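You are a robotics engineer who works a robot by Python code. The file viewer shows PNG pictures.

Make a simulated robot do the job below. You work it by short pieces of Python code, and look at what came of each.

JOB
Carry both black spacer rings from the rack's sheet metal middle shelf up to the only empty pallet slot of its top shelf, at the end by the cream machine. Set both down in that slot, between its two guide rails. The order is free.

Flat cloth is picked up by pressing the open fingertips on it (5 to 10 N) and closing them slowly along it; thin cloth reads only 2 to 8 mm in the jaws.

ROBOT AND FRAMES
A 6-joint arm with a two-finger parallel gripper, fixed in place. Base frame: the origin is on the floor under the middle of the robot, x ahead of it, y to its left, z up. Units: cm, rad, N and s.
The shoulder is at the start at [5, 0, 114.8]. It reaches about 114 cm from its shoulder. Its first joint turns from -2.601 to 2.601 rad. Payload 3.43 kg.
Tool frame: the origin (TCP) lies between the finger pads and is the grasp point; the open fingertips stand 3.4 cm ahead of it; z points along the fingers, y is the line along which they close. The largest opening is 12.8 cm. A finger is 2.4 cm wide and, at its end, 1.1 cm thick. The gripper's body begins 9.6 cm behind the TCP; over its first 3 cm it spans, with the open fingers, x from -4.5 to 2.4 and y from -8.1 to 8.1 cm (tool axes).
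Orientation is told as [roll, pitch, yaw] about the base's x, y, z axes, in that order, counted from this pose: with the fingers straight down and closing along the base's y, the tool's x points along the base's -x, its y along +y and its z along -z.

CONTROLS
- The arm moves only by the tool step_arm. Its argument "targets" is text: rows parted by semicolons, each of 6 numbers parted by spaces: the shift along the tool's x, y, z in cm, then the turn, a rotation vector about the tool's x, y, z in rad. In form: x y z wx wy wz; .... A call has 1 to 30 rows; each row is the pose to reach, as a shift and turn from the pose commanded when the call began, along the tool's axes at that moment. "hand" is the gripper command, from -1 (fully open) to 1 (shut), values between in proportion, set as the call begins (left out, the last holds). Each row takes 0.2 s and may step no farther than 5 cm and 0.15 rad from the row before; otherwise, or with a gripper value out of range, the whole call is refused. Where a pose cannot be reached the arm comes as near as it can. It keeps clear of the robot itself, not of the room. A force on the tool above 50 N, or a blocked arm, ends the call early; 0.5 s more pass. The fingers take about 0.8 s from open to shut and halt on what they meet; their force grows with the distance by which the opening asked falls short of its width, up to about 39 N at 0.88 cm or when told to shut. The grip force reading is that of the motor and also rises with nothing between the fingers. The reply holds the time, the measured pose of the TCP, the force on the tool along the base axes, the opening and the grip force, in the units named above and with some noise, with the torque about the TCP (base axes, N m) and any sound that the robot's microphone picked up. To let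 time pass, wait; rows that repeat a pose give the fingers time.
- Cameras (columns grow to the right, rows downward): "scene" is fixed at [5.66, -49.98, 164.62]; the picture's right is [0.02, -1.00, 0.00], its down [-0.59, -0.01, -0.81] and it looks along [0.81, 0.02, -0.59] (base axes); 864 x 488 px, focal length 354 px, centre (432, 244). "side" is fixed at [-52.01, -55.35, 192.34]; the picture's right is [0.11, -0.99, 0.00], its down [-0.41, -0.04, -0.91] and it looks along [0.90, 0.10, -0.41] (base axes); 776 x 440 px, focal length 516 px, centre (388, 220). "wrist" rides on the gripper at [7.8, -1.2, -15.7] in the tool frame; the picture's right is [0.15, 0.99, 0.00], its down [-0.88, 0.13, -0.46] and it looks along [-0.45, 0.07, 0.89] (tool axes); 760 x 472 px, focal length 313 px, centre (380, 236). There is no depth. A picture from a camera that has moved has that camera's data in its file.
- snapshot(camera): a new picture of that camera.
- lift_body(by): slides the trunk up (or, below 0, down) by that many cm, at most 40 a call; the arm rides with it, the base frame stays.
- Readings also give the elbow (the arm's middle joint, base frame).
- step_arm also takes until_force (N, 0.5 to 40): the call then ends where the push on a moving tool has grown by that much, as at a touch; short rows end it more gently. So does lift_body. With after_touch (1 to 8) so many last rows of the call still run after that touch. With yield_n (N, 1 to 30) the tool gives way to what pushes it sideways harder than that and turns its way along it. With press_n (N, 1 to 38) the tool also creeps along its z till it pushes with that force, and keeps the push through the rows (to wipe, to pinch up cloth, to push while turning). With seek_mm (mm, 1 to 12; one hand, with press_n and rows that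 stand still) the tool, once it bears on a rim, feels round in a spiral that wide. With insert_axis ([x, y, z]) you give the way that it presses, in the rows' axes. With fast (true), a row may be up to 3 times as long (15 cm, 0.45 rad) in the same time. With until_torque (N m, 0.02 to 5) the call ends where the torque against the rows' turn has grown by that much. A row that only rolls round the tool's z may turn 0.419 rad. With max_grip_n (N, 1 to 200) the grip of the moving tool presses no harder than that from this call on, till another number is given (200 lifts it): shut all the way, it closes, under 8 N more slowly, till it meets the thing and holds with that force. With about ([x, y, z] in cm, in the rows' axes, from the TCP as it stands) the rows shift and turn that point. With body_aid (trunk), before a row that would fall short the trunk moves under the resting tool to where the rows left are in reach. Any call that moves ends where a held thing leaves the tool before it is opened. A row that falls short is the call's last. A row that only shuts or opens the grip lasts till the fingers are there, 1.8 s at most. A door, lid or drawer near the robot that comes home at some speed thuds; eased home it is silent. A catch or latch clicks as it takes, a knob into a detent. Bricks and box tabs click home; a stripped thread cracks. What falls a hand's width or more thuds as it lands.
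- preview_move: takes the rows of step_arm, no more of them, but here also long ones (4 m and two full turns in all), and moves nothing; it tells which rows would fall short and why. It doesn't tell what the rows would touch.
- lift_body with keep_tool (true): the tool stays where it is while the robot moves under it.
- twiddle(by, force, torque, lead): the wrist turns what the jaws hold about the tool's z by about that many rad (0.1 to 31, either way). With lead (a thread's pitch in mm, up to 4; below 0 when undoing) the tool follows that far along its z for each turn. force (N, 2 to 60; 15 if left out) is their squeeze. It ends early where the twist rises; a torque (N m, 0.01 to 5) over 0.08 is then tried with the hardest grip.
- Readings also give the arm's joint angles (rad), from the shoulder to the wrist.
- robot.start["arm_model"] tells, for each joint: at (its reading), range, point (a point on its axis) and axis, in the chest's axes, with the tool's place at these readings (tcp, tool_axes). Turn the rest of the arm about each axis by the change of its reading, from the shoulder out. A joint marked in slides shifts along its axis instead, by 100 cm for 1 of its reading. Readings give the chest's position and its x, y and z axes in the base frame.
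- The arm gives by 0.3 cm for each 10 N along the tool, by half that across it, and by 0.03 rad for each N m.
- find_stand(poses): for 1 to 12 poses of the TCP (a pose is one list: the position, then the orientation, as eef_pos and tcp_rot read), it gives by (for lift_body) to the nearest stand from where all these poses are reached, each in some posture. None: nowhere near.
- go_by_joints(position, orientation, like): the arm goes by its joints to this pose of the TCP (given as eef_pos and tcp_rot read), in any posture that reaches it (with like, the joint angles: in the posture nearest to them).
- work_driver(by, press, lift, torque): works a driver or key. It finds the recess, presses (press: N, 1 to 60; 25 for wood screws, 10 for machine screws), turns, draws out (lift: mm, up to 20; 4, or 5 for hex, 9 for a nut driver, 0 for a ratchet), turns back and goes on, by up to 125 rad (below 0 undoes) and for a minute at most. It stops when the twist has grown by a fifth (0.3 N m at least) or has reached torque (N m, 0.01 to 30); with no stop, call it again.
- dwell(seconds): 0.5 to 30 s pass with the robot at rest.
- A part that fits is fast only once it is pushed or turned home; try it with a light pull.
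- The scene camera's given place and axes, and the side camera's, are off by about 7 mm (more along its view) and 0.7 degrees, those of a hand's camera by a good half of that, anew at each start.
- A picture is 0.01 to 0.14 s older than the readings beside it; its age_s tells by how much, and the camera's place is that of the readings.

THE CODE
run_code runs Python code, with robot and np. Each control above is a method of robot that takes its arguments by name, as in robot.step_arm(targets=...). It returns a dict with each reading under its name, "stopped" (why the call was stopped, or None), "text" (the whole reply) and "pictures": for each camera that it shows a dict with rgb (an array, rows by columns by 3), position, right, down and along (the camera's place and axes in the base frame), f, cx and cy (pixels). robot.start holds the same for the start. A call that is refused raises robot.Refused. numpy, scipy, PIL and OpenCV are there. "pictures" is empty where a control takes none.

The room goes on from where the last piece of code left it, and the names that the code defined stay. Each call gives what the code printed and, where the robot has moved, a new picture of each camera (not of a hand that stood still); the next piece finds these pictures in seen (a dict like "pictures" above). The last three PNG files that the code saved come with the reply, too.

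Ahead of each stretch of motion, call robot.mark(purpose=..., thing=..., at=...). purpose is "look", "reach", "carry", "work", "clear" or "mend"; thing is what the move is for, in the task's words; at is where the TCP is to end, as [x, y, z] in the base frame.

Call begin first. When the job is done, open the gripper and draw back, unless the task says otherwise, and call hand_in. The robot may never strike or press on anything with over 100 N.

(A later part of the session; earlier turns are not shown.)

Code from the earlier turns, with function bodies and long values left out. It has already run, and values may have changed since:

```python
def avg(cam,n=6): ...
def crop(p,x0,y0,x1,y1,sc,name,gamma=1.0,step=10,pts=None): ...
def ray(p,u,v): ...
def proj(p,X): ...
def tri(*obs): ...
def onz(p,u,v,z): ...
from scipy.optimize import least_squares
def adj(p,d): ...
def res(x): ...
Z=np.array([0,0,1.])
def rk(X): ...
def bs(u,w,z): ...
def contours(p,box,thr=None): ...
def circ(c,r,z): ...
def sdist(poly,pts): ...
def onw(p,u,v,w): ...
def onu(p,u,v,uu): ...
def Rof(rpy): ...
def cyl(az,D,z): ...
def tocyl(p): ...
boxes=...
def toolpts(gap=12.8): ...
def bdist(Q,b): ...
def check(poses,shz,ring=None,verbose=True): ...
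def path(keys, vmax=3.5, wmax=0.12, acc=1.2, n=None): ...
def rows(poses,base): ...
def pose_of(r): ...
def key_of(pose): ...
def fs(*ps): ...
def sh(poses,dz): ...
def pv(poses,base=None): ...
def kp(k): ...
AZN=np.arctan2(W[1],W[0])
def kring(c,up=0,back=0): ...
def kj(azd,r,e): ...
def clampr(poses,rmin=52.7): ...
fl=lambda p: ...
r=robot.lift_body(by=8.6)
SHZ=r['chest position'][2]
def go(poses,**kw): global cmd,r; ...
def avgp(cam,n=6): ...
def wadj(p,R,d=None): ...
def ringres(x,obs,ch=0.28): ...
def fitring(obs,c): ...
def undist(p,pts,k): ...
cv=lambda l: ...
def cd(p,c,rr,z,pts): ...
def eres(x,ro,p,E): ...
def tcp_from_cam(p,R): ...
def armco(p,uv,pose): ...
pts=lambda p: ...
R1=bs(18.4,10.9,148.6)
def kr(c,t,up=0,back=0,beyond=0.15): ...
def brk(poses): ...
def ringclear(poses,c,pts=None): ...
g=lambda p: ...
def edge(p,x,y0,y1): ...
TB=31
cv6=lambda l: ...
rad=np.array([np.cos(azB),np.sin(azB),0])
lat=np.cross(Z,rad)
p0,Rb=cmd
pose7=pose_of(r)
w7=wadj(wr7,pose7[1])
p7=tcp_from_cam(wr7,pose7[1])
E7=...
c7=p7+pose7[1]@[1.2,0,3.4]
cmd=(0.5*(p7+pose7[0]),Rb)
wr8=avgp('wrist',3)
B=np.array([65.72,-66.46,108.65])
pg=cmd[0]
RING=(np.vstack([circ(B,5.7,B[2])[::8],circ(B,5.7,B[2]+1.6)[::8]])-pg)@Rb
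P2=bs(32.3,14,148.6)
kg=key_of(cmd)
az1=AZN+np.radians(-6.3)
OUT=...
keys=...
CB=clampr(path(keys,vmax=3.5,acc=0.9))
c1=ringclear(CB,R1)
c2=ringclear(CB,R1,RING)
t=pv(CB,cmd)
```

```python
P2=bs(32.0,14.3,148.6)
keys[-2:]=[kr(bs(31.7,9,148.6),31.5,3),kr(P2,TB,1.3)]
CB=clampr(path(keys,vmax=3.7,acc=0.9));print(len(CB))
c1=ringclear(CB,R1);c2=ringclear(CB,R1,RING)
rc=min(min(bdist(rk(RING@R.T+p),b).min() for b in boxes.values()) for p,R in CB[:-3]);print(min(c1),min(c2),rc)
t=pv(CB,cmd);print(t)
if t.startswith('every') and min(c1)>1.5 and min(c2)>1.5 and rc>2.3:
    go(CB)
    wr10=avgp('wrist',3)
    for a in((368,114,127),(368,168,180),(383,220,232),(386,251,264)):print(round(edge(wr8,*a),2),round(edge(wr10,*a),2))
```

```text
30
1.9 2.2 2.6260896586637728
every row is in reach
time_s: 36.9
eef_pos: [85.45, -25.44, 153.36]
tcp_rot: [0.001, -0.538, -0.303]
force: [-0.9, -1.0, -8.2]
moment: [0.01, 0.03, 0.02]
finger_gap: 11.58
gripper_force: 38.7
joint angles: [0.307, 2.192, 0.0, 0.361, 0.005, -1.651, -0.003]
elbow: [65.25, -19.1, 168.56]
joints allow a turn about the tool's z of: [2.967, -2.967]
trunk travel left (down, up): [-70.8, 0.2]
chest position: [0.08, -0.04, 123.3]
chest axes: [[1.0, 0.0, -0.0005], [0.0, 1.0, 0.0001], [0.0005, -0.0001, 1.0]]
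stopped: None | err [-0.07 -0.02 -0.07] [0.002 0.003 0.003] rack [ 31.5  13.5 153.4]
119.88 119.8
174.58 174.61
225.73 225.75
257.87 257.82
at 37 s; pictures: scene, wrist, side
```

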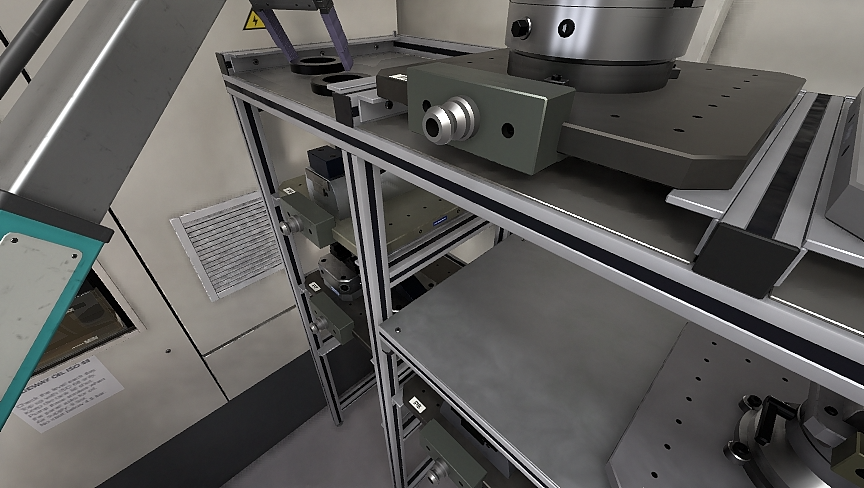

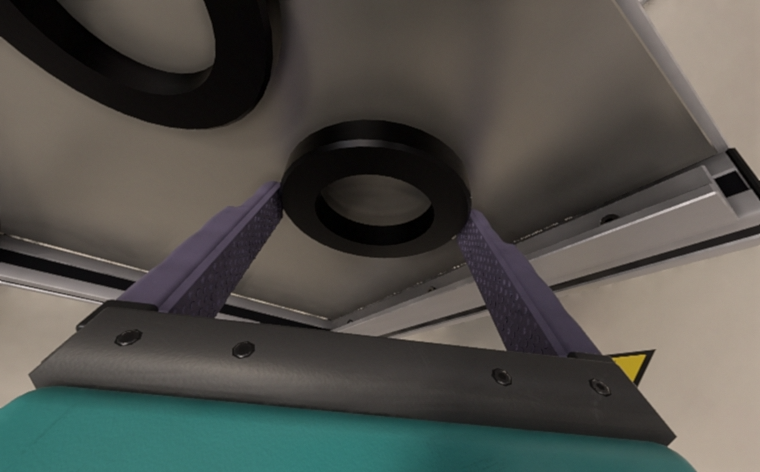

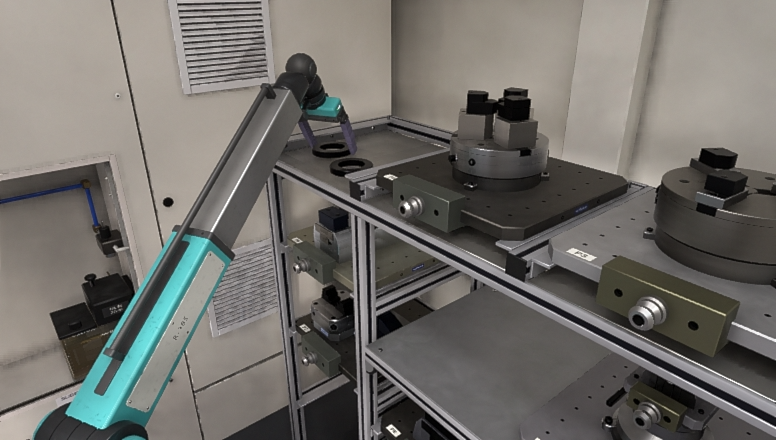

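```python
p0,Rb=cmd
go([(p0-z*Z,Rb) for z in [0.4,0.75]+list(np.arange(1.0,2.1,0.15))],until_force=6)
```

```text
time_s: 38.9
eef_pos: [85.46, -25.38, 152.33]
tcp_rot: [0.003, -0.545, -0.303]
force: [0.4, 1.0, -3.9]
moment: [0.09, 0.18, -0.03]
finger_gap: 11.58
gripper_force: 39.1
joint angles: [0.307, 2.183, 0.0, 0.353, 0.005, -1.637, -0.003]
elbow: [65.42, -19.15, 167.59]
joints allow a turn about the tool's z of: [2.967, -2.967]
trunk travel left (down, up): [-70.8, 0.2]
chest position: [0.06, -0.02, 123.3]
chest axes: [[1.0, 0.0, -0.0004], [0.0, 1.0, 0.0], [0.0004, 0.0, 1.0]]
stopped in row 8: the force on the tool changed by as much as was asked; the commanded pose now lies on the row's line, as far along as the tool got
stopped: stopped in row 8: the force on the tool changed by as much as was asked; the commanded pose now lies on the row's line, as far along as the tool got | err [-0.06  0.04  0.95] [ 0.001 -0.005  0.004] rack [ 31.6  13.5 152.3]
at 39 s; pictures: scene, wrist, side
```

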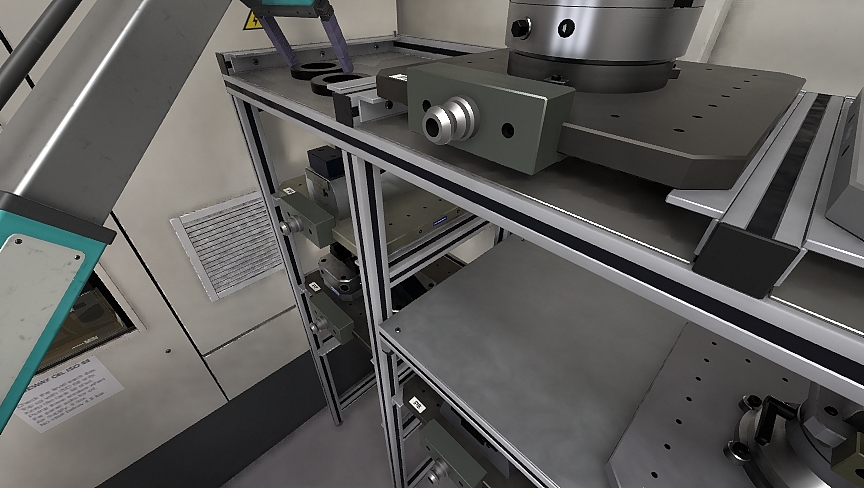

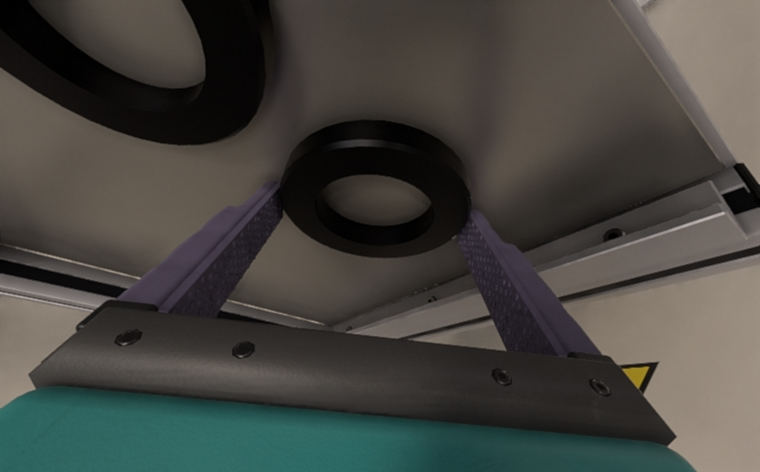

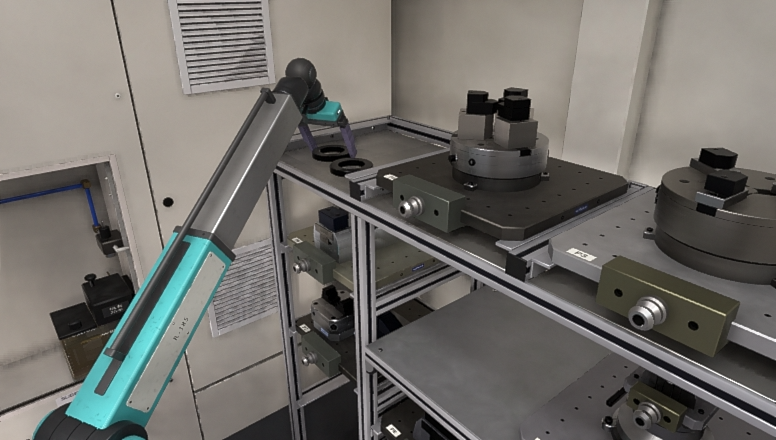

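```python
k=key_of(cmd)
RT=path([k,[k[0],k[1]-1.6,k[2]+3.2,k[3],k[4]],[k[0],k[1]-7,k[2]+5.5,np.radians(32.5),k[4]],[k[0],69.5,158.3,np.radians(35),k[4]]],vmax=3.5,acc=1.0)
check(RT,SHZ);print(ringclear(RT,R1),ringclear(RT,P2))
t=pv(RT,cmd);print(t)
if t.startswith('every'):
    robot.mark(purpose='clear',thing='far black spacer ring',at=fl(RT[-1][0]))
    go([cmd],hand=-1)
    if r['finger_gap']>12.5: go(RT)
```

```text
0 [ 31.5  13.3 152.9] r=87.6 e=35.4 wa=94 fing:0.8(top) body:9.1(rail2) wrist:16.0(top) arm:12.6(top)
1 [ 31.3  12.8 154.2] r=88.0 e=36.3 wa=95 fing:2.1(top) body:10.3(rail2) wrist:17.3(top) arm:13.6(top)
2 [ 30.6  11.6 156. ] r=87.8 e=37.8 wa=96 fing:3.1(rail2) body:12.1(rail2) wrist:19.1(top) arm:15.1(rail1)
3 [ 29.4   9.2 157.3] r=86.4 e=39.5 wa=98 fing:4.7(rail2) body:13.9(rail2) wrist:20.3(top) arm:16.5(rail1)
4 [ 28.1   6.7 157.9] r=84.2 e=41.1 wa=98 fing:5.8(top) body:15.5(rail2) wrist:20.9(top) arm:17.9(rail1)
5 [ 26.8   4.1 158.2] r=81.8 e=42.6 wa=99 fing:6.1(top) body:14.9(rail1) wrist:21.4(top) arm:19.2(rail1)
6 [ 25.7   2.1 158.3] r=79.9 e=43.8 wa=100 fing:6.2(top) body:14.3(rail1) wrist:21.9(top) arm:20.3(rail1)
7 [ 25.1   0.8 158.3] r=78.7 e=44.6 wa=100 fing:6.2(top) body:14.0(rail1) wrist:21.9(rail1) arm:21.0(rail1)
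8 [ 24.8   0.3 158.3] r=78.2 e=44.9 wa=100 fing:6.2(top) body:14.0(rail1) wrist:22.0(rail1) arm:21.2(rail1)
[2.7, 3.0, 2.9, 3.6, 4.2, 4.5, 4.6, 4.6, 4.7] [0.6, 0.8, 2.5, 4.2, 6.0, 7.6, 9.0, 10.0, 10.5]
every row is in reach
time_s: 40.0
eef_pos: [85.41, -25.39, 152.33]
tcp_rot: [0.003, -0.545, -0.303]
force: [-0.8, 0.7, 0.0]
mean force: [0.26, 0.01, -0.68]
moment: [0.03, -0.02, -0.03]
finger_gap: 12.81
gripper_force: 0.1
joint angles: [0.307, 2.182, 0.0, 0.353, 0.005, -1.637, -0.003]
elbow: [65.42, -19.15, 167.59]
joints allow a turn about the tool's z of: [2.967, -2.967]
trunk travel left (down, up): [-70.8, 0.2]
chest position: [-0.11, 0.03, 123.41]
chest axes: [[1.0, 0.0, 0.0002], [0.0, 1.0, 0.0], [-0.0002, 0.0, 1.0]]
stopped: None | err [-0.05 -0.01  0.  ] [0. 0. 0.] rack [ 31.5  13.4 152.3]
time_s: 42.2
eef_pos: [71.32, -21.0, 158.09]
tcp_rot: [-0.006, -0.605, -0.309]
force: [0.2, -0.3, -1.0]
moment: [0.0, 0.01, 0.02]
finger_gap: 12.81
gripper_force: 0.0
joint angles: [0.304, 2.353, 0.0, 0.262, -0.007, -1.747, 0.002]
elbow: [51.14, -14.15, 171.36]
joints allow a turn about the tool's z of: [2.967, -2.967]
trunk travel left (down, up): [-70.8, 0.2]
chest position: [-0.09, 0.02, 123.41]
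chest axes: [[1.0, 0.0, 0.0], [0.0, 1.0, 0.0], [0.0, 0.0, 1.0]]
stopped: None | err [ 0.01 -0.09 -0.21] [-0.003  0.007 -0.009] rack [ 24.7   0.3 158.1]
at 42 s; pictures: scene, wrist, side
```

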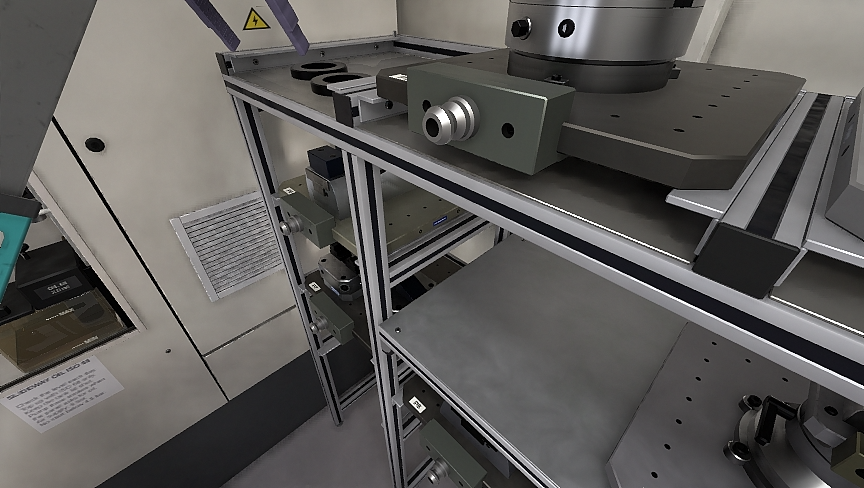

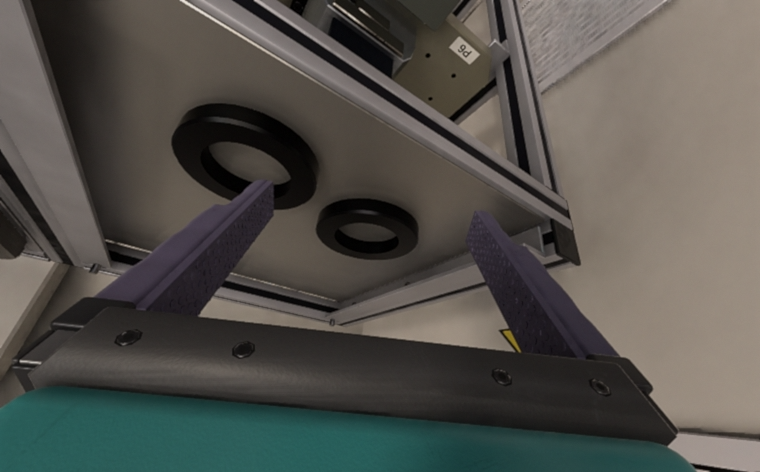

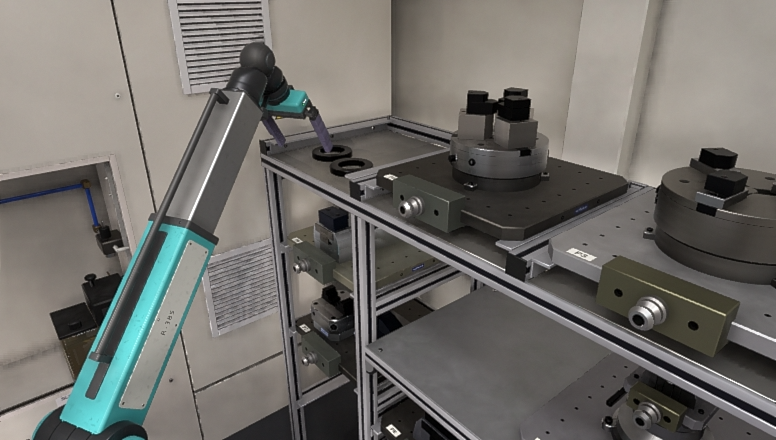

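Request:
hand_in()

```text
Handed in.
```

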